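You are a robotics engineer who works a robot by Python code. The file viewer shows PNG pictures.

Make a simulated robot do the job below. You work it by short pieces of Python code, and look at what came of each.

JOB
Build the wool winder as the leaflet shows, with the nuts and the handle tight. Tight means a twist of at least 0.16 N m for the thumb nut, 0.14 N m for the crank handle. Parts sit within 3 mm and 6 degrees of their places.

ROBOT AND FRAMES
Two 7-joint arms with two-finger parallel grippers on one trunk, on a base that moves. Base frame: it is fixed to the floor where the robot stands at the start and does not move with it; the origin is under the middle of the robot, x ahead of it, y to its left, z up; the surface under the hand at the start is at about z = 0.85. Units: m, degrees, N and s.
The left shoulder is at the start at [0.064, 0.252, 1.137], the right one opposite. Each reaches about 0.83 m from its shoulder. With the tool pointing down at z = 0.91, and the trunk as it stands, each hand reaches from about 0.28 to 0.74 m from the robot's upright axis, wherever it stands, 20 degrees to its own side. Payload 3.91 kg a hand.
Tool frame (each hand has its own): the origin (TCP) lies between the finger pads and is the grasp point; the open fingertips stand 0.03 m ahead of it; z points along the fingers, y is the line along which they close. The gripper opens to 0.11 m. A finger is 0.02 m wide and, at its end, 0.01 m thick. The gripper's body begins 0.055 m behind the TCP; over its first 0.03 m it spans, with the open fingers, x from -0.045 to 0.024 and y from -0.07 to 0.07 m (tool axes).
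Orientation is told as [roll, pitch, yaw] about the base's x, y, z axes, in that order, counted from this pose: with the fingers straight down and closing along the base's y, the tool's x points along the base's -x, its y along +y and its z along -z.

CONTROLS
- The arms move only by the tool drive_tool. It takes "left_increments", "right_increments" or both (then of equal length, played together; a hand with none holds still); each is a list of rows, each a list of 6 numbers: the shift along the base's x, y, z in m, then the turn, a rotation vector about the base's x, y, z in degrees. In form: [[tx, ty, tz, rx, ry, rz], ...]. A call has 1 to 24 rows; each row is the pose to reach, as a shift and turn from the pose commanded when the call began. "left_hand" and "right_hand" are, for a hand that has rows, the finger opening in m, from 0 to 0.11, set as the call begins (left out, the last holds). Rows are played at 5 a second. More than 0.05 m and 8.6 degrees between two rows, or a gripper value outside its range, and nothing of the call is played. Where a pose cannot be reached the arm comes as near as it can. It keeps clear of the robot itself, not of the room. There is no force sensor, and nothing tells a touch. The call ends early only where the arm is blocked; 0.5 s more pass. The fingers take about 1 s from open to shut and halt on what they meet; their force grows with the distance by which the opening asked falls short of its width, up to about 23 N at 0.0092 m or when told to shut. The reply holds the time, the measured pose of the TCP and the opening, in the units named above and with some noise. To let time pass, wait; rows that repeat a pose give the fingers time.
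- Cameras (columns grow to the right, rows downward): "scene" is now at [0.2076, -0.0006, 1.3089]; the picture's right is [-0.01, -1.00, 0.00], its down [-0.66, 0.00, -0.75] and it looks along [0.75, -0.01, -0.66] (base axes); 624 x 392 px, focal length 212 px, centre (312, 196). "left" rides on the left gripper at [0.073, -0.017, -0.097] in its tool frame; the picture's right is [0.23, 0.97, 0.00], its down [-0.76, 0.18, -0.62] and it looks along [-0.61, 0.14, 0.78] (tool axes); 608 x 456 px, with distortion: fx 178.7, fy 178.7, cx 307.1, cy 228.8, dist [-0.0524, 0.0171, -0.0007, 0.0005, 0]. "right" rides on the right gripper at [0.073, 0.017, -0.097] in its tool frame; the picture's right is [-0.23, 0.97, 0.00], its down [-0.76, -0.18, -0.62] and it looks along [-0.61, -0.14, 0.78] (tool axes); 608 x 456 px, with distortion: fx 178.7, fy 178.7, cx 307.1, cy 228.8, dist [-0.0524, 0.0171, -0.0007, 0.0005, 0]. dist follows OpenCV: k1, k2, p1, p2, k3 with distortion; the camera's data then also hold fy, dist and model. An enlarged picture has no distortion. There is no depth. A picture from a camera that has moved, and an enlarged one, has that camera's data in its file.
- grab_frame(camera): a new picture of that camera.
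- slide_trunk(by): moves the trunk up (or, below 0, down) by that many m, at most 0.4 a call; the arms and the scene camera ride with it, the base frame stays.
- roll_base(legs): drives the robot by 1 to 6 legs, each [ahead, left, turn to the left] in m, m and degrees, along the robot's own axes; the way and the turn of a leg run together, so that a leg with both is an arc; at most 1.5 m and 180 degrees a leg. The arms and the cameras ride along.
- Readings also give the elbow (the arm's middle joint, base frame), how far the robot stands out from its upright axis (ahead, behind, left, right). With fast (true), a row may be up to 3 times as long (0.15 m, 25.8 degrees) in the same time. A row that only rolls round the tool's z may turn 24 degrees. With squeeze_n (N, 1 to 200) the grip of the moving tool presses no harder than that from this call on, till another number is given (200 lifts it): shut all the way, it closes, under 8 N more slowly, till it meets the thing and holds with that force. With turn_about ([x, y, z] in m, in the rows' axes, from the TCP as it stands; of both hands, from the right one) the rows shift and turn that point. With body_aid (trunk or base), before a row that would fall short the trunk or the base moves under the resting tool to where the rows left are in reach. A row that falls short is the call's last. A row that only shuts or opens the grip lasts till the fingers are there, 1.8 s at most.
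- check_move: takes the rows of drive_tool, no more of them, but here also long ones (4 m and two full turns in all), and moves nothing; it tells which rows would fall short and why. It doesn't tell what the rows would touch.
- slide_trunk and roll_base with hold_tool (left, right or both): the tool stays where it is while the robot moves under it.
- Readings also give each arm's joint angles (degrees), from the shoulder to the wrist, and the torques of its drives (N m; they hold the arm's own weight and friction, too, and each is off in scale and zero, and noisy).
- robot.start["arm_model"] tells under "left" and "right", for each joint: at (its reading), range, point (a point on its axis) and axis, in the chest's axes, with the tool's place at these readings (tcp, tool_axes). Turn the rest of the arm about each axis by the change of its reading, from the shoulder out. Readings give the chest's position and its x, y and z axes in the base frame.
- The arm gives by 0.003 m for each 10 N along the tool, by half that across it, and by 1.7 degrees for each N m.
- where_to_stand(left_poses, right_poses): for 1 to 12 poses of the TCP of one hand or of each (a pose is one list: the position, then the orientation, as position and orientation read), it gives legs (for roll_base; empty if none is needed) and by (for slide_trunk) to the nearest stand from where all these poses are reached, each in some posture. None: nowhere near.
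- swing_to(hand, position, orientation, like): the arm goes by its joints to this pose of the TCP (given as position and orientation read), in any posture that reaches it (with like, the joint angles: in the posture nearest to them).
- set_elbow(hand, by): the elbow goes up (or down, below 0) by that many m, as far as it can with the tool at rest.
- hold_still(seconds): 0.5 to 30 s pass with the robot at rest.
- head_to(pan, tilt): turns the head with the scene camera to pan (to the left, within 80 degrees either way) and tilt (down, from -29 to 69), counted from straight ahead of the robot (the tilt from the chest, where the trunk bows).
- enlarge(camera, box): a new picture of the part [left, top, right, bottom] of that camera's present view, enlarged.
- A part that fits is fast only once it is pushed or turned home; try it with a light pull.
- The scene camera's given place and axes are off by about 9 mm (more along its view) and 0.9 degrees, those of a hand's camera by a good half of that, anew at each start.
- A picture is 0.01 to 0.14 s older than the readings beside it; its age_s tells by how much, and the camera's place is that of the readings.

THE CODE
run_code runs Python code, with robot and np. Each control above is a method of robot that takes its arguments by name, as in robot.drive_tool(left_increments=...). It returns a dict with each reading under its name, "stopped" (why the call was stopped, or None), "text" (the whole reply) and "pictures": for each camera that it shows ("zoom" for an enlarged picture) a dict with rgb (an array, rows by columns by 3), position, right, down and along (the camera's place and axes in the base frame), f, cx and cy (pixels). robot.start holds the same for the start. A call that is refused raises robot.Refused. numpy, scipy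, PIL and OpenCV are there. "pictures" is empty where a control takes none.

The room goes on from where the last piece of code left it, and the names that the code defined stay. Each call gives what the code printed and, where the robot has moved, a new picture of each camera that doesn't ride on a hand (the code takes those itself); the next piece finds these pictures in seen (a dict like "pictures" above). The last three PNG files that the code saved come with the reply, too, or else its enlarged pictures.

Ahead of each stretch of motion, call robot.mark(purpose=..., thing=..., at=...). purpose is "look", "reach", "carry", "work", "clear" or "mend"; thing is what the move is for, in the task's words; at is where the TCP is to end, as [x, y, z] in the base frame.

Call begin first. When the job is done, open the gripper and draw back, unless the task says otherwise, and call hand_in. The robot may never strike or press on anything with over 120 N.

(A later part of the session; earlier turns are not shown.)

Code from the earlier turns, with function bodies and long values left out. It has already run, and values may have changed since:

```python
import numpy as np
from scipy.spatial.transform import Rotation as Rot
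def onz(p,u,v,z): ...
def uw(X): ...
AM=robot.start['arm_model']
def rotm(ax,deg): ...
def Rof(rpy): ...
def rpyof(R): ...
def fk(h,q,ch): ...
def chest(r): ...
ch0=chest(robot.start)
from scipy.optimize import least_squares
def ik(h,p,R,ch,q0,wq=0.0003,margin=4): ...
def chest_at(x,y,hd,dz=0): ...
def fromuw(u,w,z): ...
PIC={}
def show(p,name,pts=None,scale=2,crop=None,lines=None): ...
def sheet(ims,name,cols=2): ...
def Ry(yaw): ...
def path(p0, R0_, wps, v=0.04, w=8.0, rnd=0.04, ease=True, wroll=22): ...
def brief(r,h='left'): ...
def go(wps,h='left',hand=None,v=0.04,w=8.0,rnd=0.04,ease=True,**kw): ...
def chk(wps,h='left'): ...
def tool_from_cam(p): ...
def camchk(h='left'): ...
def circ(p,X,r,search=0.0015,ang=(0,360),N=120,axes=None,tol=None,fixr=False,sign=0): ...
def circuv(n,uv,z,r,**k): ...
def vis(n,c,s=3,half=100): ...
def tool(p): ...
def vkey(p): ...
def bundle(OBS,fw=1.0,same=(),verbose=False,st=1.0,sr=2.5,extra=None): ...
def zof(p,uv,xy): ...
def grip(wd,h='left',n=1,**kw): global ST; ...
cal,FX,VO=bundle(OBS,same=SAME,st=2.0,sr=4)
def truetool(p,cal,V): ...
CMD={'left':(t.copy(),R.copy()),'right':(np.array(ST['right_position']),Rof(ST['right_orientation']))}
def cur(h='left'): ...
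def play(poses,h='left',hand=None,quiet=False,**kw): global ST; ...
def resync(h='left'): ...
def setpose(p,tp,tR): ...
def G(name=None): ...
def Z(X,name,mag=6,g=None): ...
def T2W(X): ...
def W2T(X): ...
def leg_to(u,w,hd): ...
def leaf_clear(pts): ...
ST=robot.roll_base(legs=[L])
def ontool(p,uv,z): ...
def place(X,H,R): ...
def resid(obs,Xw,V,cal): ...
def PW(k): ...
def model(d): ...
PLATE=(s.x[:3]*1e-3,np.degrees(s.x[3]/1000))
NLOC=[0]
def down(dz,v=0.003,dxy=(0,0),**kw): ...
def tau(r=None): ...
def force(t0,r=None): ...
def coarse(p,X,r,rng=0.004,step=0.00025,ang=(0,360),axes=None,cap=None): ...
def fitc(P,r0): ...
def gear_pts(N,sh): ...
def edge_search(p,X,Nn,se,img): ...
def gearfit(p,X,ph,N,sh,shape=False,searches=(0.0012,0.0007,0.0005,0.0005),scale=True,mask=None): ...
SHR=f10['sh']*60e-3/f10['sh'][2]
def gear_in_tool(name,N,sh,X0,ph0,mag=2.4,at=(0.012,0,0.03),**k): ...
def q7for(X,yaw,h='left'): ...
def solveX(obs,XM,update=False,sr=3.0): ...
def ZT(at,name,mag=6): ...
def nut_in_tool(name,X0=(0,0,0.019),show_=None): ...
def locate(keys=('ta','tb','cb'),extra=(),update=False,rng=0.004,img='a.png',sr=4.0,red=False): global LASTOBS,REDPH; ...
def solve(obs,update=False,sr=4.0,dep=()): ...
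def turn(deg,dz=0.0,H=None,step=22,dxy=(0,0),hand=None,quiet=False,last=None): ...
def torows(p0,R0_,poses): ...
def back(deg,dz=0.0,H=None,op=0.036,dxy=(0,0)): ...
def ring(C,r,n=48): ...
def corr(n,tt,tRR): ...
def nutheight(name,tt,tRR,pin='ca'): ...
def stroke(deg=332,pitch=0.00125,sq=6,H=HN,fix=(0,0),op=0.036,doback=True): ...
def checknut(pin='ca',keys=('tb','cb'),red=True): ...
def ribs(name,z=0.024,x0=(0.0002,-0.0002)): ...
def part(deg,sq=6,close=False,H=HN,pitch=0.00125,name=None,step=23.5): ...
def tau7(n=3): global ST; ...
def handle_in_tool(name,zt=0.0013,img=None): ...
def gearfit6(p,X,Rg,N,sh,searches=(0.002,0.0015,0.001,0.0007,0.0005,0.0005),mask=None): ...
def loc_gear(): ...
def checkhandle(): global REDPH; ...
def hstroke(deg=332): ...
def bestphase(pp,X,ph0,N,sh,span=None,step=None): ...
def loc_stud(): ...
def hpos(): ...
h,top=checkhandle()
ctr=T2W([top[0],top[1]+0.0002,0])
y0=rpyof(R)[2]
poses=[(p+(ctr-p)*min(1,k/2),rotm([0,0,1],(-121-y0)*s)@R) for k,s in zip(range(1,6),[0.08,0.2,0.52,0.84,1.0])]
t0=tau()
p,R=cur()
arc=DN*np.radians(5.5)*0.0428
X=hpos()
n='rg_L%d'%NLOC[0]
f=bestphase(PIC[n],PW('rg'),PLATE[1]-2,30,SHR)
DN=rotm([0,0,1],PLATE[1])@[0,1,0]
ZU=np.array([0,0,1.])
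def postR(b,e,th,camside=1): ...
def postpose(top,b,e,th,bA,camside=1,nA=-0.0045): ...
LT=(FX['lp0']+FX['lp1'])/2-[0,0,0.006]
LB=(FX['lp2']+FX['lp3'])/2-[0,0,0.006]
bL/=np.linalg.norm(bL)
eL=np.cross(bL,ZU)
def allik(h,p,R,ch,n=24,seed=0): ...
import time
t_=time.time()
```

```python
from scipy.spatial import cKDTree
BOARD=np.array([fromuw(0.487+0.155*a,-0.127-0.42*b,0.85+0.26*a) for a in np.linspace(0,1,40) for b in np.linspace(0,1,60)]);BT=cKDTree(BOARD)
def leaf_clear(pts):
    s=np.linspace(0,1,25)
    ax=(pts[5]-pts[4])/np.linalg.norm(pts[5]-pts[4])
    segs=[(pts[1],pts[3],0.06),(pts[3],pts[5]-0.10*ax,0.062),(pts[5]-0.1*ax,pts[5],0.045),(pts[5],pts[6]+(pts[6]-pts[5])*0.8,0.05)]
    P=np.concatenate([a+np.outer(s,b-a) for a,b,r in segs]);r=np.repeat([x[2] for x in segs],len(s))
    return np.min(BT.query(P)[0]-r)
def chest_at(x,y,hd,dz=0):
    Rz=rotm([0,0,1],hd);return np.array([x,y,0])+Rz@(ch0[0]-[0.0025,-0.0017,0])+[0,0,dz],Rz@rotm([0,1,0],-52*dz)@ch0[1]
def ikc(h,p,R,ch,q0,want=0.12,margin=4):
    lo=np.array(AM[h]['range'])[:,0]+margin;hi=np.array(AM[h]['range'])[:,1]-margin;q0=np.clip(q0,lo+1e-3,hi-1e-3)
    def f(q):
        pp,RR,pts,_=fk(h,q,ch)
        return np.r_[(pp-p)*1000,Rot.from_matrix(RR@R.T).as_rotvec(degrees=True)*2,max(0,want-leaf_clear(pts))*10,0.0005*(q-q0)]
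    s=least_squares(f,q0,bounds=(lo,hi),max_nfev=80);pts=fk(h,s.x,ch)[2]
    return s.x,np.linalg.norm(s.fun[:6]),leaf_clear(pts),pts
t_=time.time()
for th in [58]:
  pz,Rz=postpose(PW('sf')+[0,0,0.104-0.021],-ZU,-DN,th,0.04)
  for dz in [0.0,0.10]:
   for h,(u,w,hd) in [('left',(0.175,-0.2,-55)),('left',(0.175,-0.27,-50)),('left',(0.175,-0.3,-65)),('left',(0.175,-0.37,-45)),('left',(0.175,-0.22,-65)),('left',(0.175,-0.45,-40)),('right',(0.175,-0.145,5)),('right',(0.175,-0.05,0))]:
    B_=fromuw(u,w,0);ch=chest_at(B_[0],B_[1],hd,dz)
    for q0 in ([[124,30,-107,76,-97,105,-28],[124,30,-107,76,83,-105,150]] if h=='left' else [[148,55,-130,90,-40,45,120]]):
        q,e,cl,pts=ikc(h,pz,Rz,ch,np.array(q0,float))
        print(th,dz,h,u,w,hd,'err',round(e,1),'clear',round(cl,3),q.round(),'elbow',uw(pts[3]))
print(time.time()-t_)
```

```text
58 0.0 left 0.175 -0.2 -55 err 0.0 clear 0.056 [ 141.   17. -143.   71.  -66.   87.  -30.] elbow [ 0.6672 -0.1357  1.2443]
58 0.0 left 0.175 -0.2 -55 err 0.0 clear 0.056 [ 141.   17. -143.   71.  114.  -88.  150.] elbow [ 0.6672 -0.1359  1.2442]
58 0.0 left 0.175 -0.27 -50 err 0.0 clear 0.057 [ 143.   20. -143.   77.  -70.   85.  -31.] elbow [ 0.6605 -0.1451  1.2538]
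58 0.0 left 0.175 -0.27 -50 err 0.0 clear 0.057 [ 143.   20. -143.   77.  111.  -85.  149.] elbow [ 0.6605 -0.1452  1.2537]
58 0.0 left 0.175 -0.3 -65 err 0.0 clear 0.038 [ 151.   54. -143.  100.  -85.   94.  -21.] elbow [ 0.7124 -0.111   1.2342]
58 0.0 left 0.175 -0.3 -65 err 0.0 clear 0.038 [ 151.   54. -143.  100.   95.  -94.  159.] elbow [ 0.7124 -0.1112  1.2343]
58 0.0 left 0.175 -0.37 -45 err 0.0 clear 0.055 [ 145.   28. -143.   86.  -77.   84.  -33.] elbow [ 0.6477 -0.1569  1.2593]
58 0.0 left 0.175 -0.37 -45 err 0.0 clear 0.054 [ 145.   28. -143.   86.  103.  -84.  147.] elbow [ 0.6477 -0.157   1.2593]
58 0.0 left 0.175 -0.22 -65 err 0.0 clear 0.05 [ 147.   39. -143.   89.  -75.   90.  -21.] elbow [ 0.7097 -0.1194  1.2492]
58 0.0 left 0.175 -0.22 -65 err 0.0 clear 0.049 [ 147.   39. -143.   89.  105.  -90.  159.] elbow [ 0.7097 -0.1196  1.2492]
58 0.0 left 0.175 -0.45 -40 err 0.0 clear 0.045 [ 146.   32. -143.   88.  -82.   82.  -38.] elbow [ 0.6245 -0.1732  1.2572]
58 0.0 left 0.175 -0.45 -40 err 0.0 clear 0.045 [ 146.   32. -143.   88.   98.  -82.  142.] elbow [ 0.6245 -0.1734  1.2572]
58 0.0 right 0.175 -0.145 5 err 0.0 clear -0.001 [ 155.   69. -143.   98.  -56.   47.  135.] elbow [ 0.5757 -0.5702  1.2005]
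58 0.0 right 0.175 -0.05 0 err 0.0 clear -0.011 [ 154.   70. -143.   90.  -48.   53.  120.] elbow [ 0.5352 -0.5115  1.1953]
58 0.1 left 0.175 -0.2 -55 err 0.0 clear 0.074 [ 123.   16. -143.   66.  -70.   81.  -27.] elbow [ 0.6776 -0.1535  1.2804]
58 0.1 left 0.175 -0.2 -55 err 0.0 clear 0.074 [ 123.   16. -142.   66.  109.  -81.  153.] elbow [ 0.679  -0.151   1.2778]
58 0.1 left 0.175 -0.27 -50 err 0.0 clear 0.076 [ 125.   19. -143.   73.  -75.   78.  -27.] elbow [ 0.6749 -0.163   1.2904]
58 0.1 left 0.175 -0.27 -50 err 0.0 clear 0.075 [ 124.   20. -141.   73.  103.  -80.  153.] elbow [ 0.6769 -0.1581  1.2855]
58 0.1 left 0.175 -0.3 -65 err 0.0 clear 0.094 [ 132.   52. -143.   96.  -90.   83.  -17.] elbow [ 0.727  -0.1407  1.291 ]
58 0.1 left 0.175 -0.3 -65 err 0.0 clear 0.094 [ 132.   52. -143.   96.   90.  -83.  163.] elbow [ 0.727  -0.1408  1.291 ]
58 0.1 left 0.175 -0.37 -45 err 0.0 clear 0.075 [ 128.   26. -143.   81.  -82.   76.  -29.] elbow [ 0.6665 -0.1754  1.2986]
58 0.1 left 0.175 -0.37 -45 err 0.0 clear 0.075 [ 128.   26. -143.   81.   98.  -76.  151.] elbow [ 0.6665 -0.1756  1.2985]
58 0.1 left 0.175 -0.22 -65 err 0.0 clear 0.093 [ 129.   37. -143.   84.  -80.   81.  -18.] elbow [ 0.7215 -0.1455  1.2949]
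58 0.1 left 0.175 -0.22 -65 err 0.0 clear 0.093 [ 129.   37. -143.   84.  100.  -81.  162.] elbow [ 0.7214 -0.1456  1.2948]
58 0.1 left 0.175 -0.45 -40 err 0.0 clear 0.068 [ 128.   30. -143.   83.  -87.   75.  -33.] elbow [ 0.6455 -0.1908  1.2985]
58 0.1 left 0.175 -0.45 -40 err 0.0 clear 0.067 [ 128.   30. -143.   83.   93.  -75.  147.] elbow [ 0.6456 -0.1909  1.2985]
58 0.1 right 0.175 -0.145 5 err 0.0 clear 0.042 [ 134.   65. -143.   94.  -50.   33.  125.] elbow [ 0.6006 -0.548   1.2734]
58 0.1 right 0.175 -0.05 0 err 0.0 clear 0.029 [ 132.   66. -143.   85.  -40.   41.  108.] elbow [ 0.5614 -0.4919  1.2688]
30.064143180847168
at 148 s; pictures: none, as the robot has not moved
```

```python
TH=55
pk,Rk=postpose(LT,bL,eL,TH,0.048);print(pk,rpyof(Rk))
pre=pk-Rk[:,2]*0.03+[0,0,0.03]
def sim(wps,q0=None,ch=None,start=None,every=3,v=0.04):
    q=np.array(ST['left_joint angles'] if q0 is None else q0,float);ch=ch or chest(ST);p0,R0_=start or cur()
    ps=path(p0,R0_,wps,v,8.3,ease=False)
    for i,(p,R) in enumerate(ps):
        q,e=ik('left',p,R,ch,q,wq=0.003);pts=fk('left',q,ch)[2]
        if i%every==0 or i==len(ps)-1: print(i,uw(p).round(3),q.round(),round(e,1),'elbow',uw(pts[3]).round(3),'wrist',uw(pts[5]).round(3),'leaf',round(leaf_clear(pts),3))
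    return q
p,R=cur()
W1=[(p+[0,0,0.06],R),(fromuw(0.76,0.12,1.03),Rof([0,20,-127])),(pre+[0,0,0.04],Rk),(pre,Rk)]
qk=sim(W1+[(pk,Rk)]);chk(W1+[(pk,Rk)])
```

```text
[0.7202 0.165  0.8819] [   0.       55.     -132.4333]
0 [ 0.82  -0.082  0.992] [120.  39. -87.  79.  91. -96. -45.] 0.0 elbow [0.635 0.163 1.152] wrist [ 0.82  -0.082  1.182] leaf 0.13
3 [0.791 0.017 1.022] [ 125.   53.  -89.   94.   88. -104.  -46.] 0.0 elbow [0.605 0.235 1.168] wrist [ 0.782 -0.014  1.209] leaf 0.142
6 [0.755 0.126 1.027] [ 128.   68.  -92.  108.   80. -110.  -52.] 0.0 elbow [0.552 0.306 1.164] wrist [0.735 0.061 1.204] leaf 0.18
9 [0.701 0.224 1.006] [ 147.   84. -117.  124.   66. -111.  -57.] 0.1 elbow [0.474 0.366 1.154] wrist [0.665 0.124 1.163] leaf 0.207
12 [0.645 0.321 0.983] [  96.  104.  -78.  134.   46. -103.  -63.] 0.0 elbow [0.373 0.401 1.162] wrist [0.593 0.191 1.112] leaf 0.271
15 [0.614 0.386 0.916] [ 88. 111. -93. 132.  26. -89. -55.] 0.0 elbow [0.341 0.404 1.178] wrist [0.555 0.242 1.025] leaf 0.297
16 [0.621 0.401 0.882] [ 87. 108. -97. 127.  23. -85. -52.] 0.0 elbow [0.356 0.403 1.17 ] wrist [0.561 0.258 0.991] leaf 0.297
every row is in reach
at 148 s; pictures: scene
```

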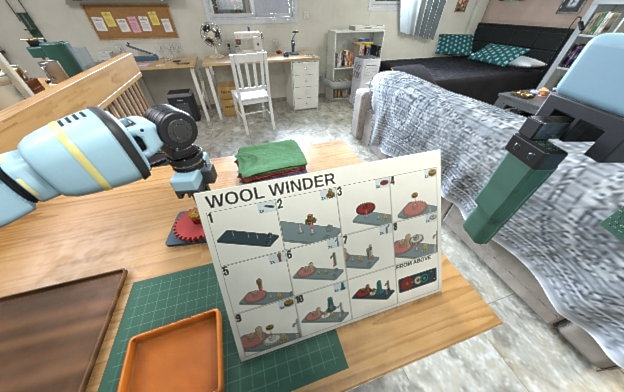

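```python
robot.mark(purpose='clear',thing='crank handle',at=[0.743,-0.357,1.0])
play([cur()],hand=0.04,quiet=True)
robot.mark(purpose='reach',thing='long yarn guide post',at=list(pk))
p,R=cur()
go([(p+[0,0,0.055],R),(fromuw(0.76,0.11,1.0),Rof([0,22,-127])),(pre+[0,0,0.03],Rk),(pre,Rk)],v=0.04,w=8.3)
g=G('g40');show(g,'a.png')
Z(FX['lp0'],'lp40',6,g);Z(FX['lp2'],'lpend40',6,g);Z([0.8185,0.0998,0.87],'nutb40',6,g);Z([0.735,0.118,0.862],'ring40',6,g)
sheet([show(n,None,scale=1) for n in ['lp40','lpend40','nutb40','ring40']],'b.png')
```

```text
t 152.3 stopped None | pos [0.7051, 0.1466, 0.9275] rpy [-0.2, 54.8, -132.7] w 0.0405 
   q [114.4, 113.5, -109.5, 134.3, 24.2, -95.5, -66.0] tau [0.58, 0.81, 8.01, 0.55, -0.63, -0.31, 0.09] elbow [0.3152 0.4084 1.1285] chest z 1.1439
   read-cmd mm [ 1.5 -0.3 -1.6]
at 152 s; pictures: scene, a.png, b.png
```

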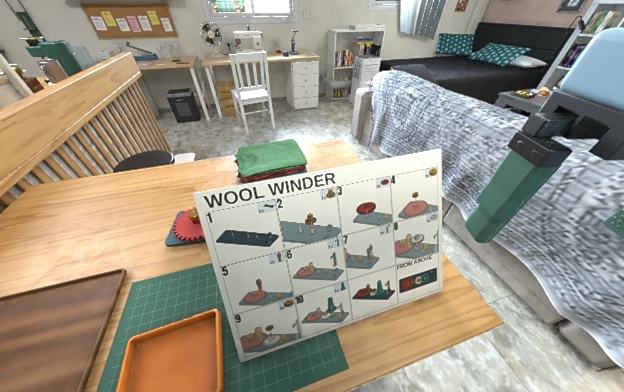

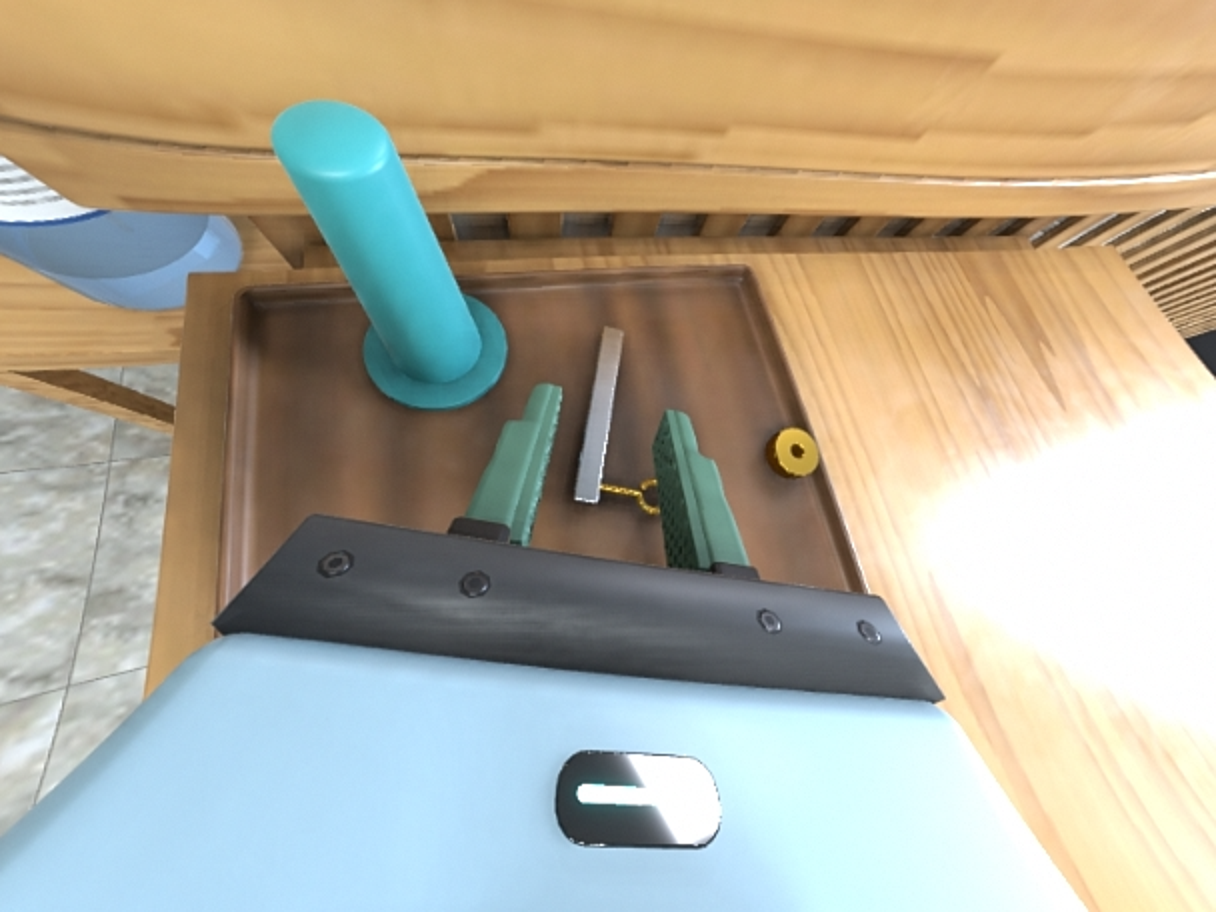

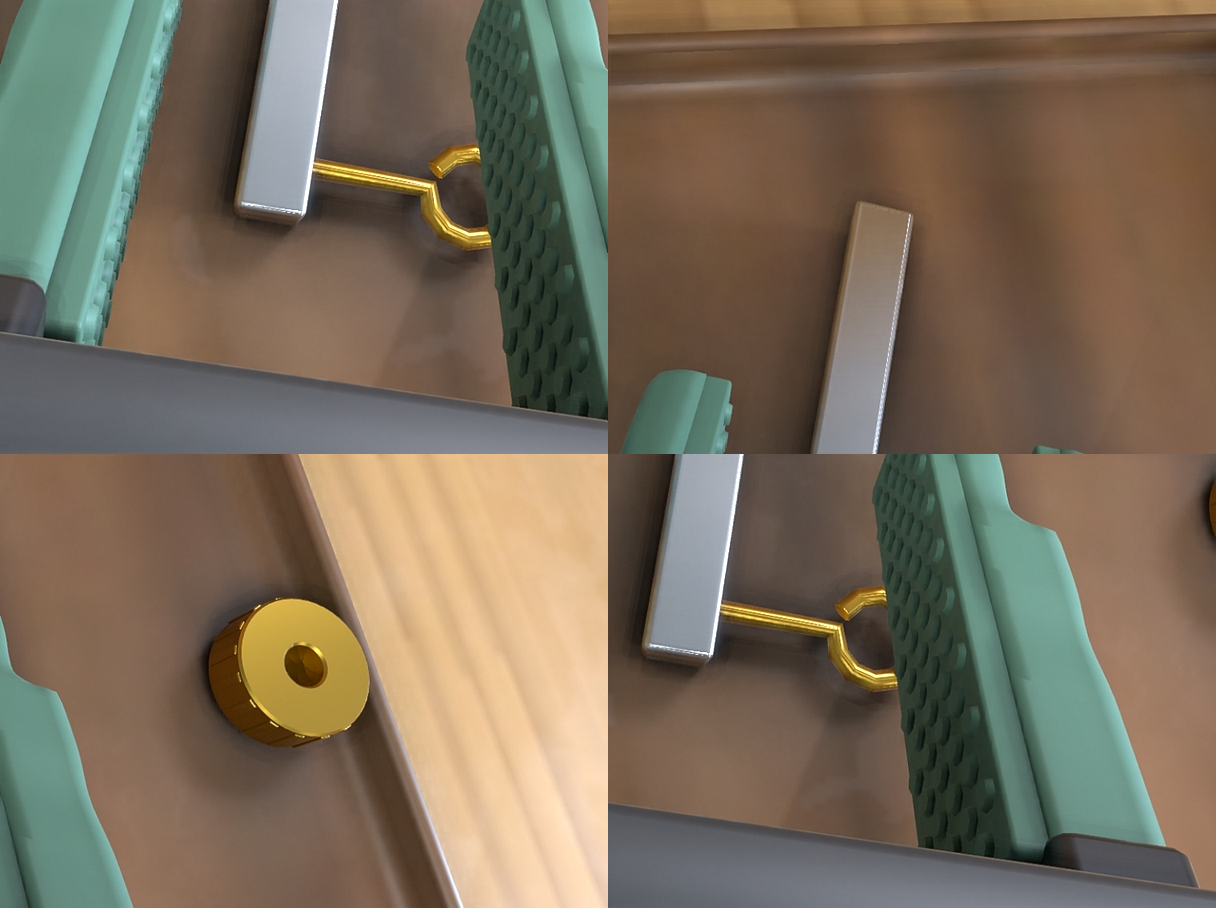

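```python
sheet([show('lp40',None,scale=6,crop=(225,160,325,240)),show('lpend40',None,scale=6,crop=(230,180,330,260))],'a.png')
nb=circ('nutb40',onz(PIC['nutb40'],305,213,0.8702),0.0145,search=0.001);print(nb['X'],nb['r'],nb['frac'])
obs=[('lp40','lp1',240,203),('lp40','lp0',304,213),('lpend40','lp3',250,201),('lpend40','lp2',305,213)]
for z in [0.8682]:
    c4=np.array([onz(PIC[o[0]],o[2],o[3],z) for o in obs]);print(c4,np.linalg.norm(c4[:2].mean(0)-c4[2:].mean(0)),np.linalg.norm(c4[0]-c4[1]),np.linalg.norm(c4[2]-c4[3]))
tt,tRR=solveX(obs,FX)
Z([0.677,0.262,0.86],'cone40',4,g);Z((167,70),'conetop40',5,g)
sheet([show(n,None,scale=1) for n in ['cone40','conetop40']],'b.png')
```

```text
[0.8227 0.1014 0.8702] 0.014387651566471715 0.7583333333333333
[[0.6973 0.149  0.8682]
 [0.7056 0.1416 0.8682]
 [0.7678 0.2259 0.8682]
 [0.7763 0.2184 0.8682]] 0.10436640104890124 0.011064880667375801 0.011400132981909042
seen-cmd mm [-0.67 -1.63 -2.99] deg [-0.   -0.    0.09] res [0.12, 0.1, 0.09, 0.14]
at 152 s; pictures: a.png, b.png
```

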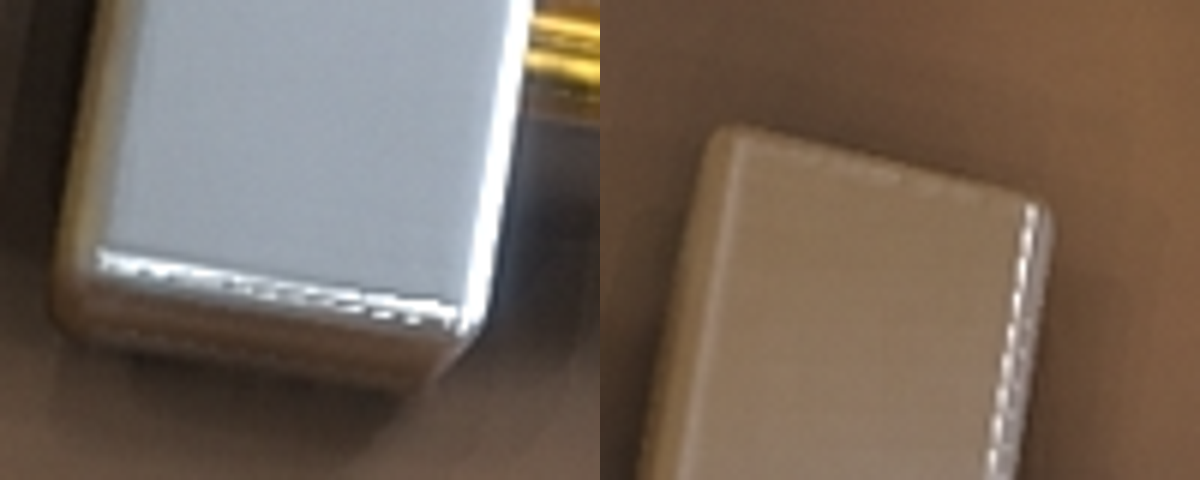

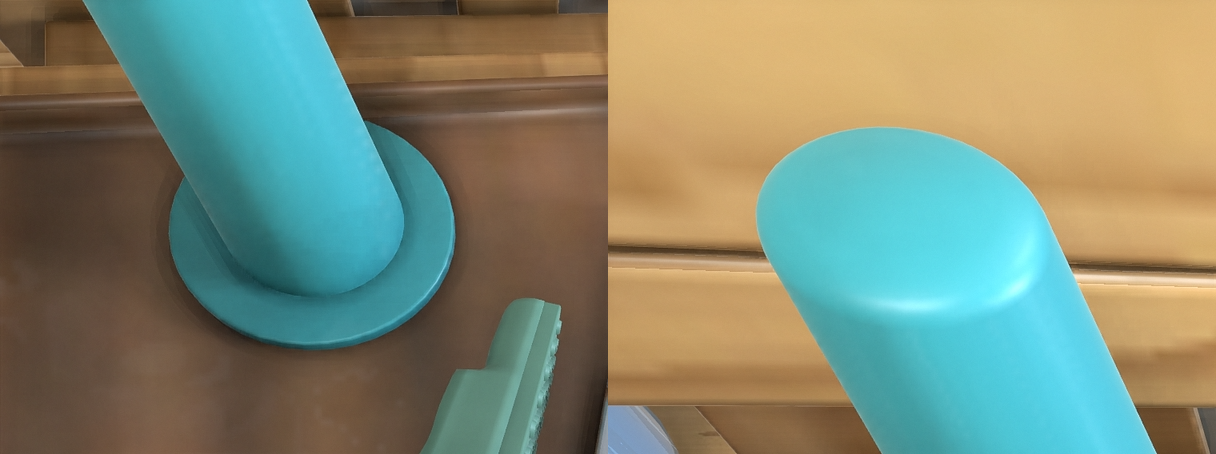

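```python
import inspect
g=G('pre41');show(g,'a.png',scale=1.6)
print(LT,LB,bL,eL)
p=Z((LT+LB)/2-bL*0.02,'post41',2.5,g);show(p,'b.png',scale=1.6)
```

```text
[0.7005 0.1435 0.861 ] [0.7702 0.2198 0.861 ] [0.6747 0.7381 0.    ] [ 0.7381 -0.6747  0.    ]
at 152 s; pictures: a.png, b.png
```

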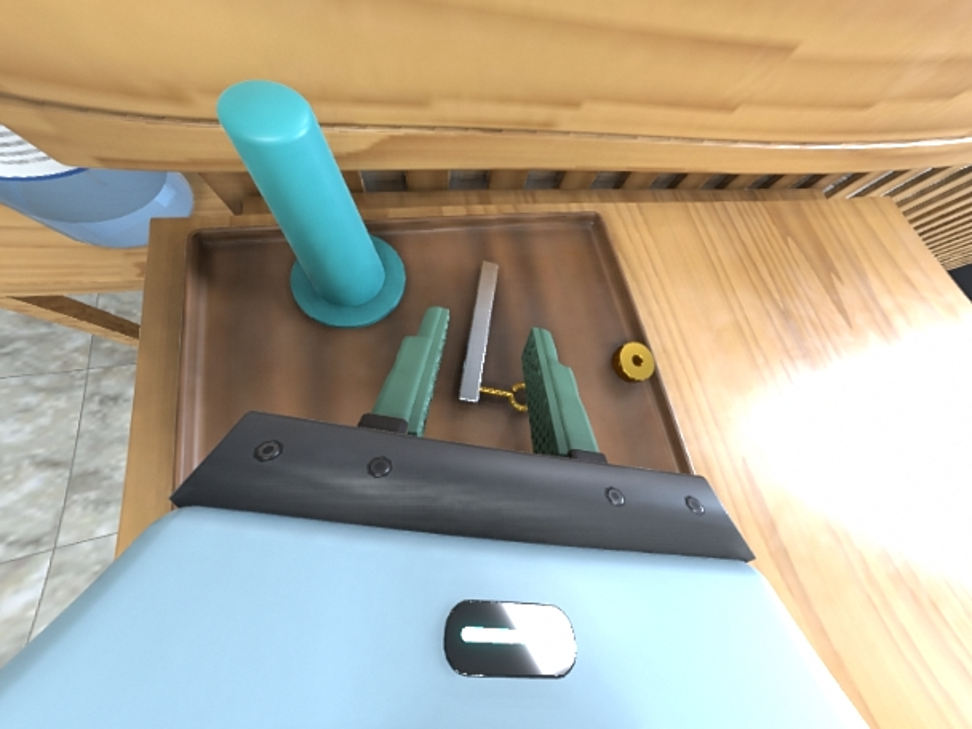

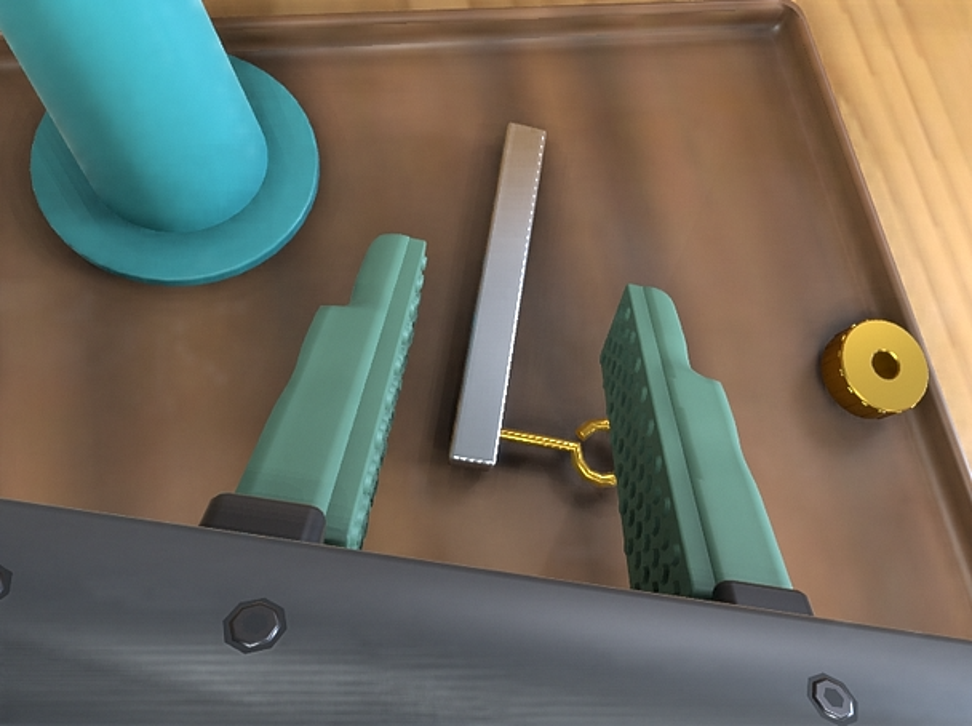

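```python
pk=pk-eL*0.0004
robot.mark(purpose='reach',thing='long yarn guide post',at=pk.tolist())
t0=tau()
go([(pk+[0,0,0.003],Rk)],hand=0.030,v=0.02)
force(t0);t0=tau()
g=G('at42');p=Z((LT+LB)/2,'post42',3,g);show(p,'b.png',scale=1.6);show(g,'a.png',scale=1.6)
```

```text
t 153.5 stopped None | pos [0.7214, 0.1638, 0.8828] rpy [-0.2, 54.8, -132.6] w 0.0305 
   q [111.1, 110.4, -115.0, 126.8, 20.5, -87.8, -60.5] tau [1.17, 1.92, 8.3, 0.78, -0.59, -0.4, 0.01] elbow [0.3317 0.4061 1.1321] chest z 1.144
   read-cmd mm [ 1.5 -1.5 -2.1]
   force of hand on world N [-1.7  1.2  2.7] moment [-0.32  0.16 -0.27]
at 153 s; pictures: scene, b.png, a.png
```

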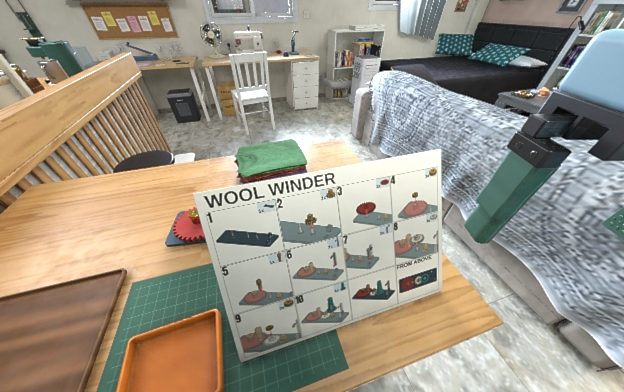

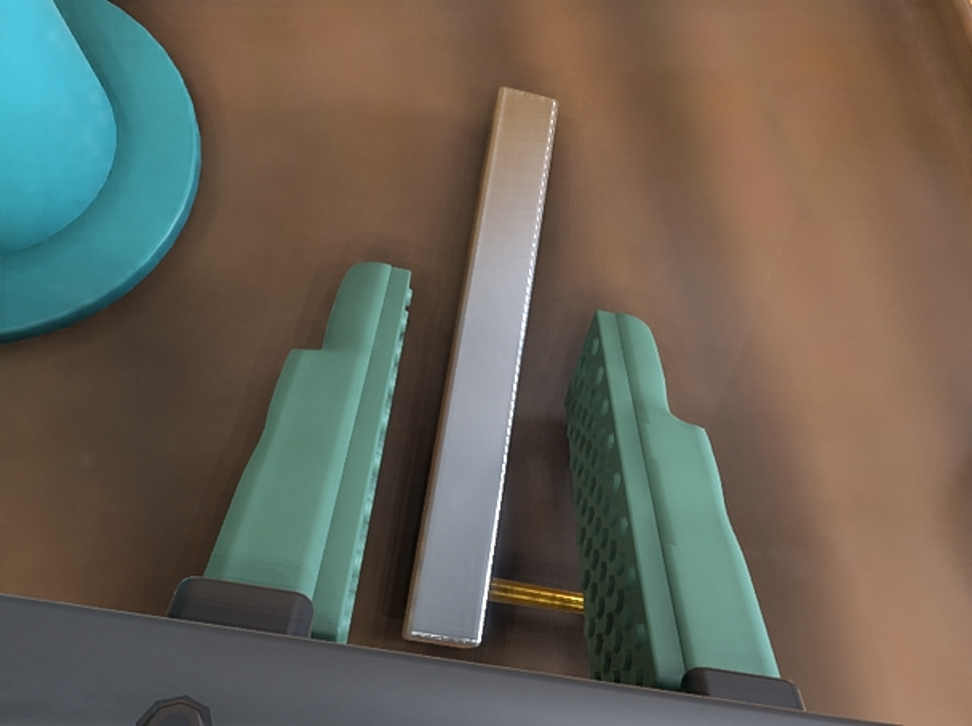

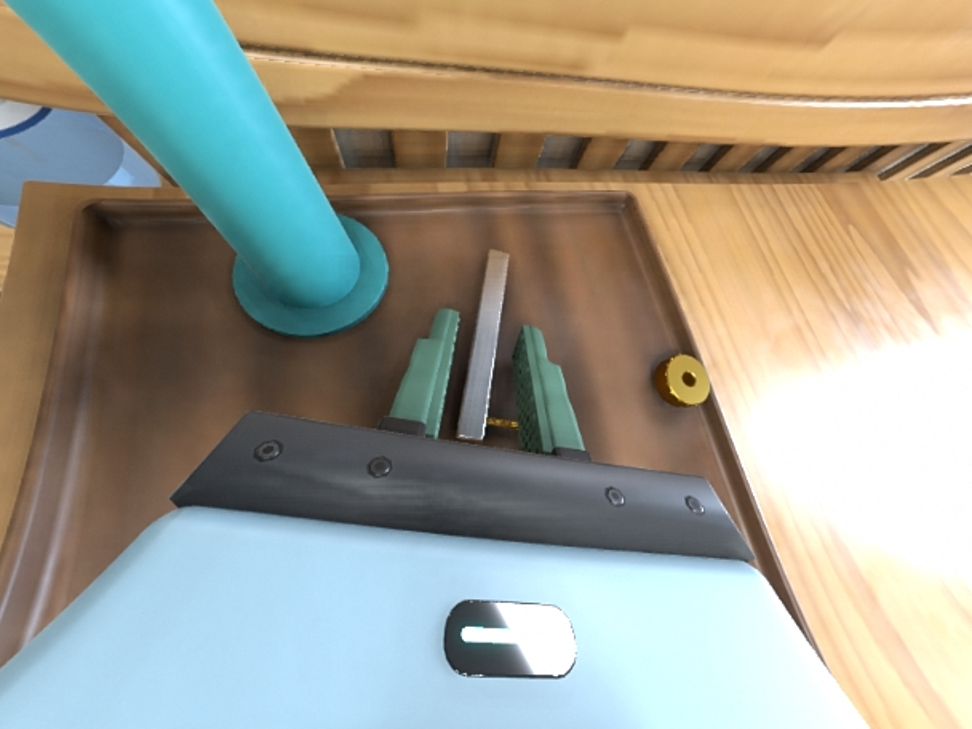

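```python
def P16(n,pts,z): return np.array([onz(PIC[n],(x+0.5)/1.6-0.5,(y+0.5)/1.6-0.5,z) for x,y in pts])
for z in (0.866,0.8682,0.870,0.872):
    A=P16('post41',[(450,459),(495,464),(510,123),(547,130)],z);B=P16('post42',[(405,635),(481,644),(500,87),(558,98)],z)
    for Q_ in (A,B):
        t_=(Q_[0]+Q_[1])/2;b_=(Q_[2]+Q_[3])/2
        print(z,'top',t_.round(4),'bot',b_.round(4),'len %.1f'%(np.linalg.norm(t_-b_)*1000),'w %.1f %.1f'%(np.linalg.norm(Q_[0]-Q_[1])*1000,np.linalg.norm(Q_[2]-Q_[3])*1000),'lat',((t_-cur()[0])@eL*1000).round(2),((b_-cur()[0])@eL*1000).round(2))
```

```text
0.866 top [0.7015 0.1455 0.866 ] bot [0.7734 0.2234 0.866 ] len 106.0 w 12.0 11.7 lat -0.19 0.33
0.866 top [0.7011 0.1454 0.866 ] bot [0.773  0.2235 0.866 ] len 106.1 w 12.3 11.8 lat -0.43 -0.07
0.8682 top [0.7011 0.1453 0.8682] bot [0.7721 0.2222 0.8682] len 104.7 w 11.8 11.6 lat -0.37 0.14
0.8682 top [0.7008 0.1455 0.8682] bot [0.7715 0.2223 0.8682] len 104.4 w 12.1 11.6 lat -0.67 -0.31
0.87 top [0.7008 0.1452 0.87  ] bot [0.7711 0.2213 0.87  ] len 103.7 w 11.7 11.5 lat -0.52 -0.01
0.87 top [0.7006 0.1455 0.87  ] bot [0.7704 0.2213 0.87  ] len 103.0 w 11.9 11.4 lat -0.87 -0.51
0.872 top [0.7004 0.145  0.872 ] bot [0.7699 0.2203 0.872 ] len 102.5 w 11.6 11.3 lat -0.68 -0.18
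0.872 top [0.7004 0.1456 0.872 ] bot [0.7691 0.2202 0.872 ] len 101.5 w 11.7 11.2 lat -1.09 -0.74
at 153 s; pictures: none, as the robot has not moved
```

```python
t0=tau()
down(0.0035,v=0.004,dxy=tuple(-eL[:2]*0.0004))
force(t0)
grip(0.0)
force(t0)
p=ZT([0,0,0.02],'post43',3);show(p,'b.png',scale=1.6)
```

```text
t 154.0 stopped None | pos [0.7218, 0.1642, 0.8794] rpy [-0.1, 54.9, -132.7] w 0.0305 
   q [110.9, 110.0, -115.5, 126.5, 20.2, -87.5, -59.8] tau [0.88, 1.89, 8.08, 0.73, -0.3, -0.24, -0.07] elbow [0.3309 0.4038 1.1306] chest z 1.144
   read-cmd mm [ 2.2 -1.4 -2. ]
   force of hand on world N [ 0.4  0.1 -1. ] moment [-0.09  0.21  0.01]
t 154.8 stopped None | pos [0.7216, 0.1638, 0.8794] rpy [0.1, 55.0, -132.5] w 0.0113 
   q [110.8, 110.0, -115.6, 126.6, 20.0, -87.6, -59.6] tau [0.95, 1.64, 7.02, 0.68, -0.2, -0.25, 0.0] elbow [0.3321 0.4084 1.1336] chest z 1.144
   force of hand on world N [ 0.2 -0.2 -3.6] moment [ 0.14 -0.04  0.09]
at 155 s; pictures: scene, b.png
```

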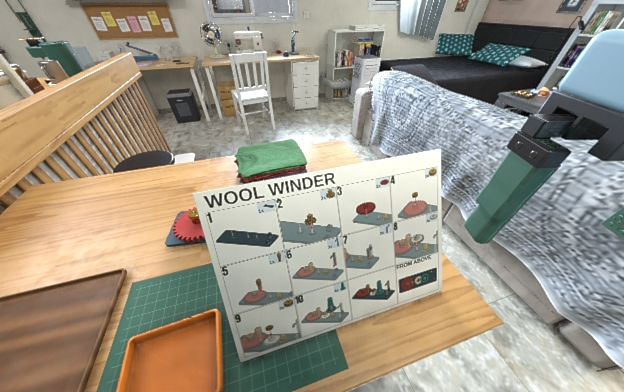

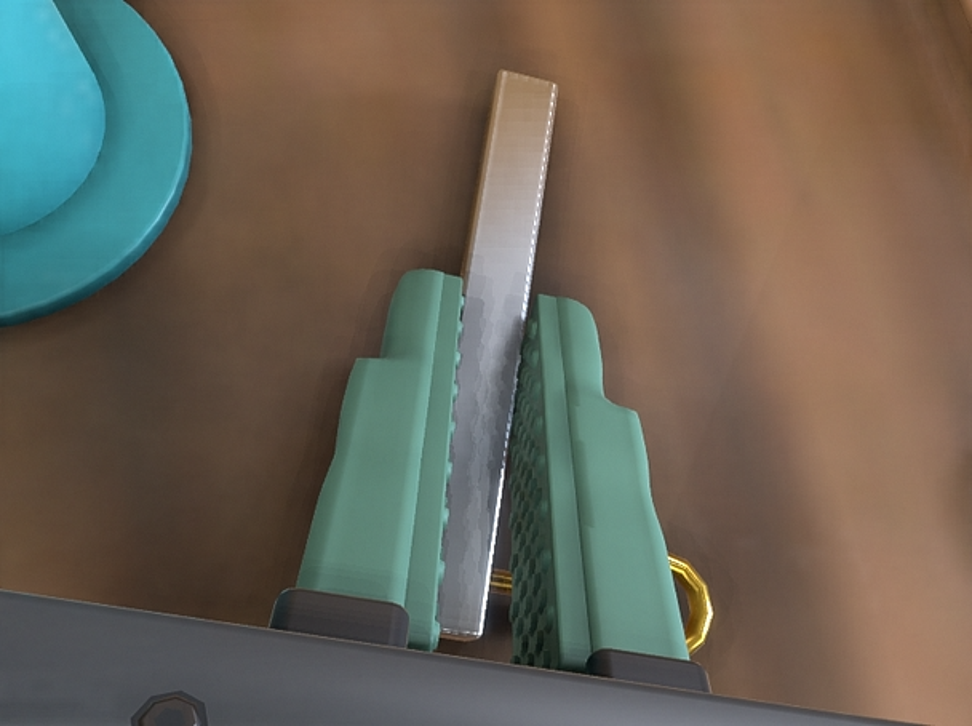

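```python
pg,Rg_=cur()
HB=Rg_.T@(np.array([0.7720,0.2227,0.8615])-pg);HB[1]=0;bT=Rg_.T@bL;print(HB,bT)
print(ST['text'][:1800])
pP,RP=postpose(PW('sf')+[0,0,0.083],-ZU,-DN,55,0.048);print(pP,rpyof(RP),pP+RP@HB,PW('sf'),RP@bT)
for (u_,w_,hd,dz) in [(0.175,-0.22,-63,0.10),(0.175,-0.22,-55,0.10),(0.175,-0.20,-55,0.10),(0.175,-0.25,-55,0.10),(0.175,-0.25,-45,0.10),(0.175,-0.2,-63,0.10)]:
    x,y,_=fromuw(u_,w_,0);ch=chest_at(x,y,hd,dz)
    for zz in (0,0.11):
        q,e,cl_,pts=ikc('left',pP+[0,0,zz],RP,ch,np.array([129,37,-143,84,100,-81,162.]))
        print(u_,w_,hd,dz,zz,q.round(),round(e,2),round(cl_,3),uw(pts[3]).round(3))
print(np.array(AM['left']['range']))
```

```text
[0.0282 0.     0.0749] [0.5736 0.     0.8192]
clock: 154.8
left_position: [0.7216, 0.1638, 0.8794]
left_orientation: [0.1, 55.0, -132.5]
left_width: 0.0113
left_joint angles: [110.8, 110.0, -115.6, 126.6, 20.0, -87.6, -59.6]
left_joint torques: [0.95, 1.64, 7.02, 0.68, -0.2, -0.25, 0.0]
left_elbow: [0.4516, 0.2702, 1.1336]
right_position: [0.2372, -0.5417, 1.1993]
right_orientation: [0.0, 0.0, -38.6]
right_width: 0.1099
right_joint angles: [137.1, 43.2, -59.8, 122.8, -50.2, 115.6, -86.8]
right_joint torques: [11.43, -1.64, 5.57, -2.47, 0.05, -0.04, -0.03]
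right_elbow: [0.0617, -0.7457, 1.2381]
left joints allow a turn about the tool's z of: [120.0, -270.0]
trunk travel left (down, up): [-0.4, 0.114]
robot x, y, heading: [0.1145, -0.1957, -38.7]
stands out: [0.385, 0.292, 0.692, 0.537]
chest position: [0.149, -0.2255, 1.144]
chest axes: [[0.6964, -0.5564, -0.4532], [0.6243, 0.7812, 0.0003], [0.3539, -0.2831, 0.8914]]
head pan, tilt: [-0.4, 41.6]
[ 0.6739 -0.5447  0.9392] [  0.     -35.      58.9661] [ 0.6841 -0.5276  0.8617] [ 0.6847 -0.5268  0.8854] [-0.  0. -1.]
0.175 -0.22 -63 0.1 0 [ 126.   31. -143.   79.  102.  -82.  161.] 0.0 0.083 [ 0.713 -0.161  1.285]
0.175 -0.22 -63 0.1 0.11 [ 137.   36. -138.   85.  102.  -95.  159.] 0.0 0.118 [ 0.709 -0.124  1.337]
0.175 -0.22 -55 0.1 0 [ 122.   17. -143.   68.  107.  -82.  154.] 0.01 0.068 [ 0.681 -0.166  1.274]
0.175 -0.22 -55 0.1 0.11 [ 131.   24. -132.   74.  102.  -96.  153.] 0.0 0.118 [ 0.684 -0.127  1.322]
0.175 -0.2 -55 0.1 0 [ 121.   14. -143.   63.  109.  -83.  153.] 0.01 0.063 [ 0.674 -0.165  1.267]
0.175 -0.2 -55 0.1 0.11 [ 128.   22. -129.   69.  101.  -98.  153.] 0.0 0.118 [ 0.683 -0.123  1.311]
0.175 -0.25 -55 0.1 0 [ 124.   22. -143.   74.  103.  -81.  156.] 0.0 0.073 [ 0.689 -0.169  1.282]
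0.175 -0.25 -55 0.1 0.11 [ 131.   30. -130.   80.   99.  -97.  155.] 0.0 0.118 [ 0.691 -0.123  1.321]
0.175 -0.25 -45 0.1 0 [ 119.    5. -143.   57.  109.  -82.  147.] 0.01 0.048 [ 0.645 -0.176  1.258]
0.175 -0.25 -45 0.1 0.11 [ 131.    9. -138.   64.  110.  -91.  145.] 0.0 0.118 [ 0.642 -0.152  1.327]
0.175 -0.2 -63 0.1 0 [ 124.   28. -143.   75.  104.  -82.  160.] 0.0 0.08 [ 0.708 -0.16   1.281]
0.175 -0.2 -63 0.1 0.11 [ 135.   33. -136.   81.  103.  -95.  158.] 0.0 0.118 [ 0.707 -0.123  1.331]
[[ -66.  170.]
 [ -23.  147.]
 [-147.  147.]
 [   2.  144.]
 [-164.  164.]
 [-115.  115.]
 [-172.  172.]]
at 155 s; pictures: none, as the robot has not moved
```

```python
x0_,y0_,h0_=ST['robot x, y, heading'];chU=chest_at(x0_,y0_,h0_,0.10)
xn,yn,_=fromuw(0.175,-0.22,0);HDN=-62
Mz=rotm([0,0,1],h0_-HDN)
pC=np.array([x0_,y0_,0])+Mz@(pP+[0,0,0.115]-[xn,yn,0]);RC=Mz@RP
print(pC,rpyof(RC))
p1,R1=cur();p1=p1+[0,0,0.10]
q1,e=ik('left',p1,R1,chU,np.array(ST['left_joint angles']),wq=0.003);print(q1.round(),e)
def rollpath(p1,R1,p2,R2,sign,n=8,lift=0.0,fr=lambda s:s):
    z1,z2=R1[:,2],R2[:,2];ax=np.cross(z1,z2);an=np.degrees(np.arcsin(np.linalg.norm(ax)));ax/=np.linalg.norm(ax)
    Rs=rotm(ax,an)@R1;D=Rs.T@R2;ro=np.degrees(np.arctan2(D[1,0],D[0,0]))
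    if ro*sign<0: ro+=360*sign
    print('swing',an,'roll',ro)
    return [(p1+(p2-p1)*s+[0,0,lift*np.sin(np.pi*s)],rotm(ax,an*s)@R1@rotm([0,0,1],ro*fr(s))) for s in np.linspace(0,1,n+1)[1:]]
for sg in (1,-1):
    Wp=rollpath(p1,R1,pC,RC,sg,lift=0.02)
    q=sim(Wp,q0=q1,ch=chU,start=(p1,R1))
    for p_,R_ in Wp: print('   end',(p_+R_@HB).round(3),'cam',(p_+R_@[0.073,-0.017,-0.097]).round(3))
print(uw(np.array([0.677,0.262,0])))
```

```text
[ 0.7614 -0.2198  1.0542] [  0.     -35.      82.2661]
[ 109.  111. -118.  127.   19.  -89.  -60.] 0.0010379044289441685
swing 31.115153875436626 roll 154.71338529012053
0 [0.628 0.384 0.988] [ 108.  108. -116.  128.   23.  -92.  -68.] 0.0 elbow [0.346 0.408 1.228] wrist [0.573 0.242 1.101] leaf 0.323
3 [0.654 0.332 1.007] [ 110.   98. -110.  128.   35. -102.  -89.] 0.0 elbow [0.402 0.398 1.227] wrist [0.61  0.193 1.129] leaf 0.272
6 [0.68  0.28  1.024] [ 112.   88. -107.  125.   46. -109. -109.] 0.0 elbow [0.459 0.377 1.229] wrist [0.648 0.145 1.154] leaf 0.226
9 [0.705 0.228 1.037] [ 127.   76. -119.  119.   60. -111. -126.] 0.0 elbow [0.515 0.343 1.25 ] wrist [0.687 0.098 1.175] leaf 0.188
12 [0.731 0.176 1.046] [ 127.   66. -117.  111.   70. -111. -146.] 0.0 elbow [0.559 0.301 1.266] wrist [0.725 0.052 1.19 ] leaf 0.163
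15 [0.757 0.123 1.051] [ 125.   56. -115.  101.   79. -110. -168.] 0.0 elbow [0.594 0.254 1.275] wrist [0.763 0.007 1.201] leaf 0.152
18 [0.782 0.071 1.054] [ 139.   40. -136.   98.   90.  -94. -168.] 41.6 elbow [0.614 0.182 1.341] wrist [ 0.76  -0.05   1.199] leaf 0.115
19 [0.791 0.054 1.054] [ 139.   37. -138.   98.   90.  -91. -168.] 56.6 elbow [0.616 0.166 1.348] wrist [ 0.754 -0.066  1.198] leaf 0.104
   end [0.78  0.169 0.973] cam [0.713 0.087 1.116]
   end [0.787 0.115 0.98 ] cam [0.742 0.023 1.126]
   end [0.79  0.06  0.984] cam [ 0.765 -0.042  1.128]
   end [0.79  0.006 0.985] cam [ 0.779 -0.107  1.123]
   end [ 0.787 -0.047  0.983] cam [ 0.786 -0.169  1.113]
   end [ 0.781 -0.1    0.98 ] cam [ 0.784 -0.229  1.103]
   end [ 0.773 -0.151  0.977] cam [ 0.775 -0.285  1.095]
   end [ 0.764 -0.2    0.977] cam [ 0.763 -0.336  1.092]
swing 31.115153875436626 roll -205.28661470987947
0 [0.626 0.388 0.987] [ 111.  109. -118.  128.   22.  -92.  -53.] 0.0 elbow [0.341 0.409 1.224] wrist [0.57  0.245 1.098] leaf 0.326
3 [0.646 0.348 1.002] [ 118.  102. -119.  128.   30. -100.  -29.] 0.0 elbow [0.381 0.403 1.218] wrist [0.599 0.207 1.12 ] leaf 0.287
6 [0.666 0.308 1.016] [ 122.   94. -119.  127.   40. -106.   -2.] 0.0 elbow [0.428 0.39  1.224] wrist [0.628 0.17  1.141] leaf 0.249
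9 [0.686 0.268 1.028] [ 123.   85. -117.  124.   50. -110.   26.] 0.0 elbow [0.473 0.37  1.235] wrist [0.657 0.134 1.159] leaf 0.216
12 [0.705 0.228 1.037] [ 127.   76. -119.  119.   60. -111.   54.] 0.0 elbow [0.515 0.343 1.25 ] wrist [0.686 0.098 1.175] leaf 0.188
15 [0.725 0.188 1.045] [ 127.   68. -117.  113.   68. -111.   81.] 0.0 elbow [0.55  0.311 1.263] wrist [0.716 0.062 1.187] leaf 0.167
18 [0.745 0.147 1.049] [ 125.   60. -114.  105.   75. -111.  106.] 0.0 elbow [0.579 0.277 1.269] wrist [0.746 0.027 1.196] leaf 0.154
21 [0.765 0.107 1.052] [ 123.   53. -112.   97.   80. -111.  129.] 0.0 elbow [0.603 0.24  1.271] wrist [ 0.775 -0.008  1.203] leaf 0.151
24 [0.784 0.067 1.054] [ 121.   45. -110.   87.   85. -111.  152.] 0.0 elbow [0.623 0.2   1.27 ] wrist [ 0.805 -0.042  1.208] leaf 0.152
25 [0.791 0.054 1.054] [ 121.   43. -109.   84.   86. -111.  159.] 0.0 elbow [0.628 0.186 1.269] wrist [ 0.814 -0.053  1.21 ] leaf 0.153
   end [0.763 0.183 0.972] cam [0.665 0.115 1.105]
   end [0.754 0.137 0.979] cam [0.648 0.068 1.105]
   end [0.745 0.087 0.982] cam [0.638 0.006 1.1  ]
   end [0.74  0.031 0.983] cam [ 0.638 -0.066  1.093]
   end [ 0.739 -0.028  0.981] cam [ 0.652 -0.143  1.087]
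   end [ 0.743 -0.088  0.979] cam [ 0.68  -0.217  1.085]
   end [ 0.752 -0.146  0.977] cam [ 0.719 -0.284  1.086]
   end [ 0.764 -0.2    0.977] cam [ 0.763 -0.336  1.092]
[0.5468 0.4778 0.    ]
at 155 s; pictures: none, as the robot has not moved
```

```python
robot.mark(purpose='carry',thing='long yarn guide post',at=pP.tolist())
ST=robot.slide_trunk(by=0.10);brief(ST,'left');resync()
Wp=rollpath(*cur(),pC,RC,-1,lift=0.015)
chk(Wp)
p=ZT([0,0,0.02],'post44',3);show(p,'b.png',scale=1.6)
```

```text
t 156.6 stopped None | pos [0.7215, 0.1642, 0.9771] rpy [-0.6, 54.7, -132.9] w 0.0114 
   q [49.7, 99.7, -76.4, 119.7, 27.3, -84.7, -49.6] tau [5.2, 9.63, 8.33, 0.21, -0.53, -1.05, -0.02] elbow [0.3661 0.4102 1.2732] chest z 1.2505
sync [0.722  0.1634 0.9777] [  -0.55   54.66 -132.9 ]
swing 30.74431178262757 roll -205.57840541255152
every row is in reach
at 157 s; pictures: scene, b.png
```

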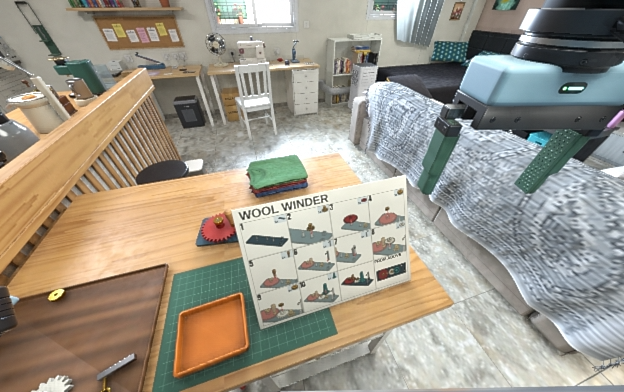

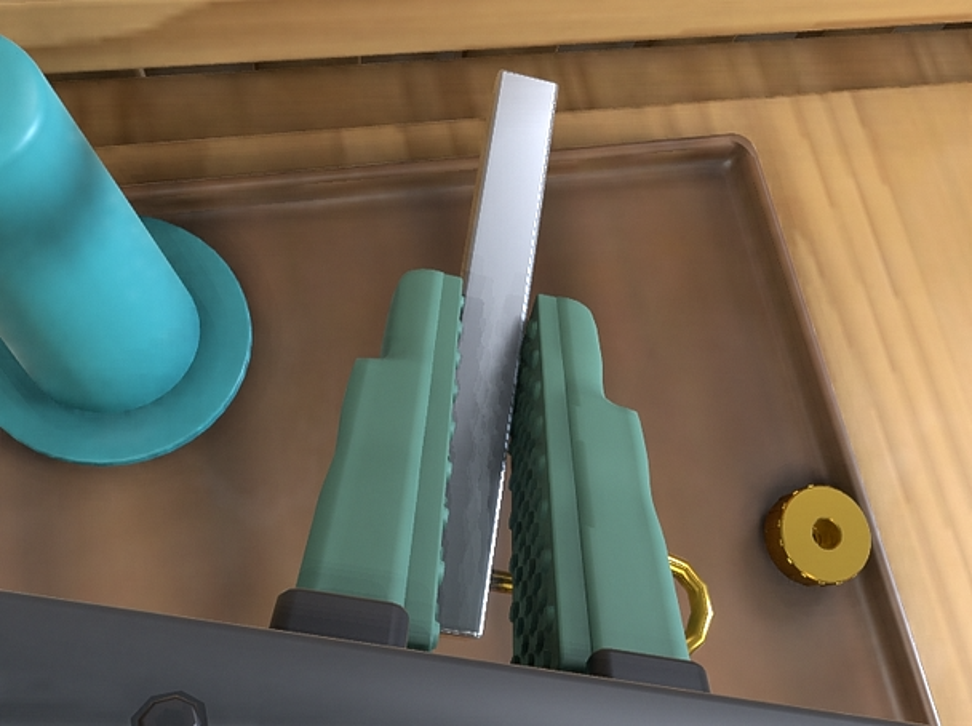

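```python
g=G('g44');Z([0.677,0.262,0.86],'cone44',4,g)
go(Wp,v=0.04,w=8.3,rnd=0.02)
pts=fk('left',ST['left_joint angles'],chest(ST))[2];print(uw(pts[3]),leaf_clear(pts))
chN=chest_at(xn,yn,HDN,0.1065);print(chest(ST),chest_at(x0_,y0_,h0_,0.1065))
pts=fk('left',ST['left_joint angles'],chN)[2];print('after base',uw(pts[3]),leaf_clear(pts))
g=G('g45');show(g,'a.png',scale=1.6)
```

```text
t 162.8 stopped None | pos [0.7591, -0.2187, 1.0557] rpy [-0.3, -34.6, 82.5] w 0.0113 
   q [107.6, 35.4, -110.6, 68.7, 85.1, -107.5, 151.2] tau [20.11, 0.34, 8.8, -1.19, -0.19, -0.71, 0.03] elbow [0.5924 0.1586 1.2749] chest z 1.2522
   read-cmd mm [-2.3  1.1  1.5]
[0.5955 0.1568 1.2739] 0.15230866715208996
(array([ 0.1104, -0.1945,  1.2522]), array([[ 0.7683,  0.6243,  0.1415],
       [-0.6139,  0.7812, -0.1132],
       [-0.1813,  0.0001,  0.9834]])) (array([ 0.149 , -0.2213,  1.251 ]), array([[ 0.7273,  0.6252,  0.2829],
       [-0.5827,  0.7804, -0.2267],
       [-0.3626,  0.    ,  0.9319]]))
after base [ 0.7171 -0.1383  1.2148] 0.051092952207668116
at 163 s; pictures: scene, a.png
```

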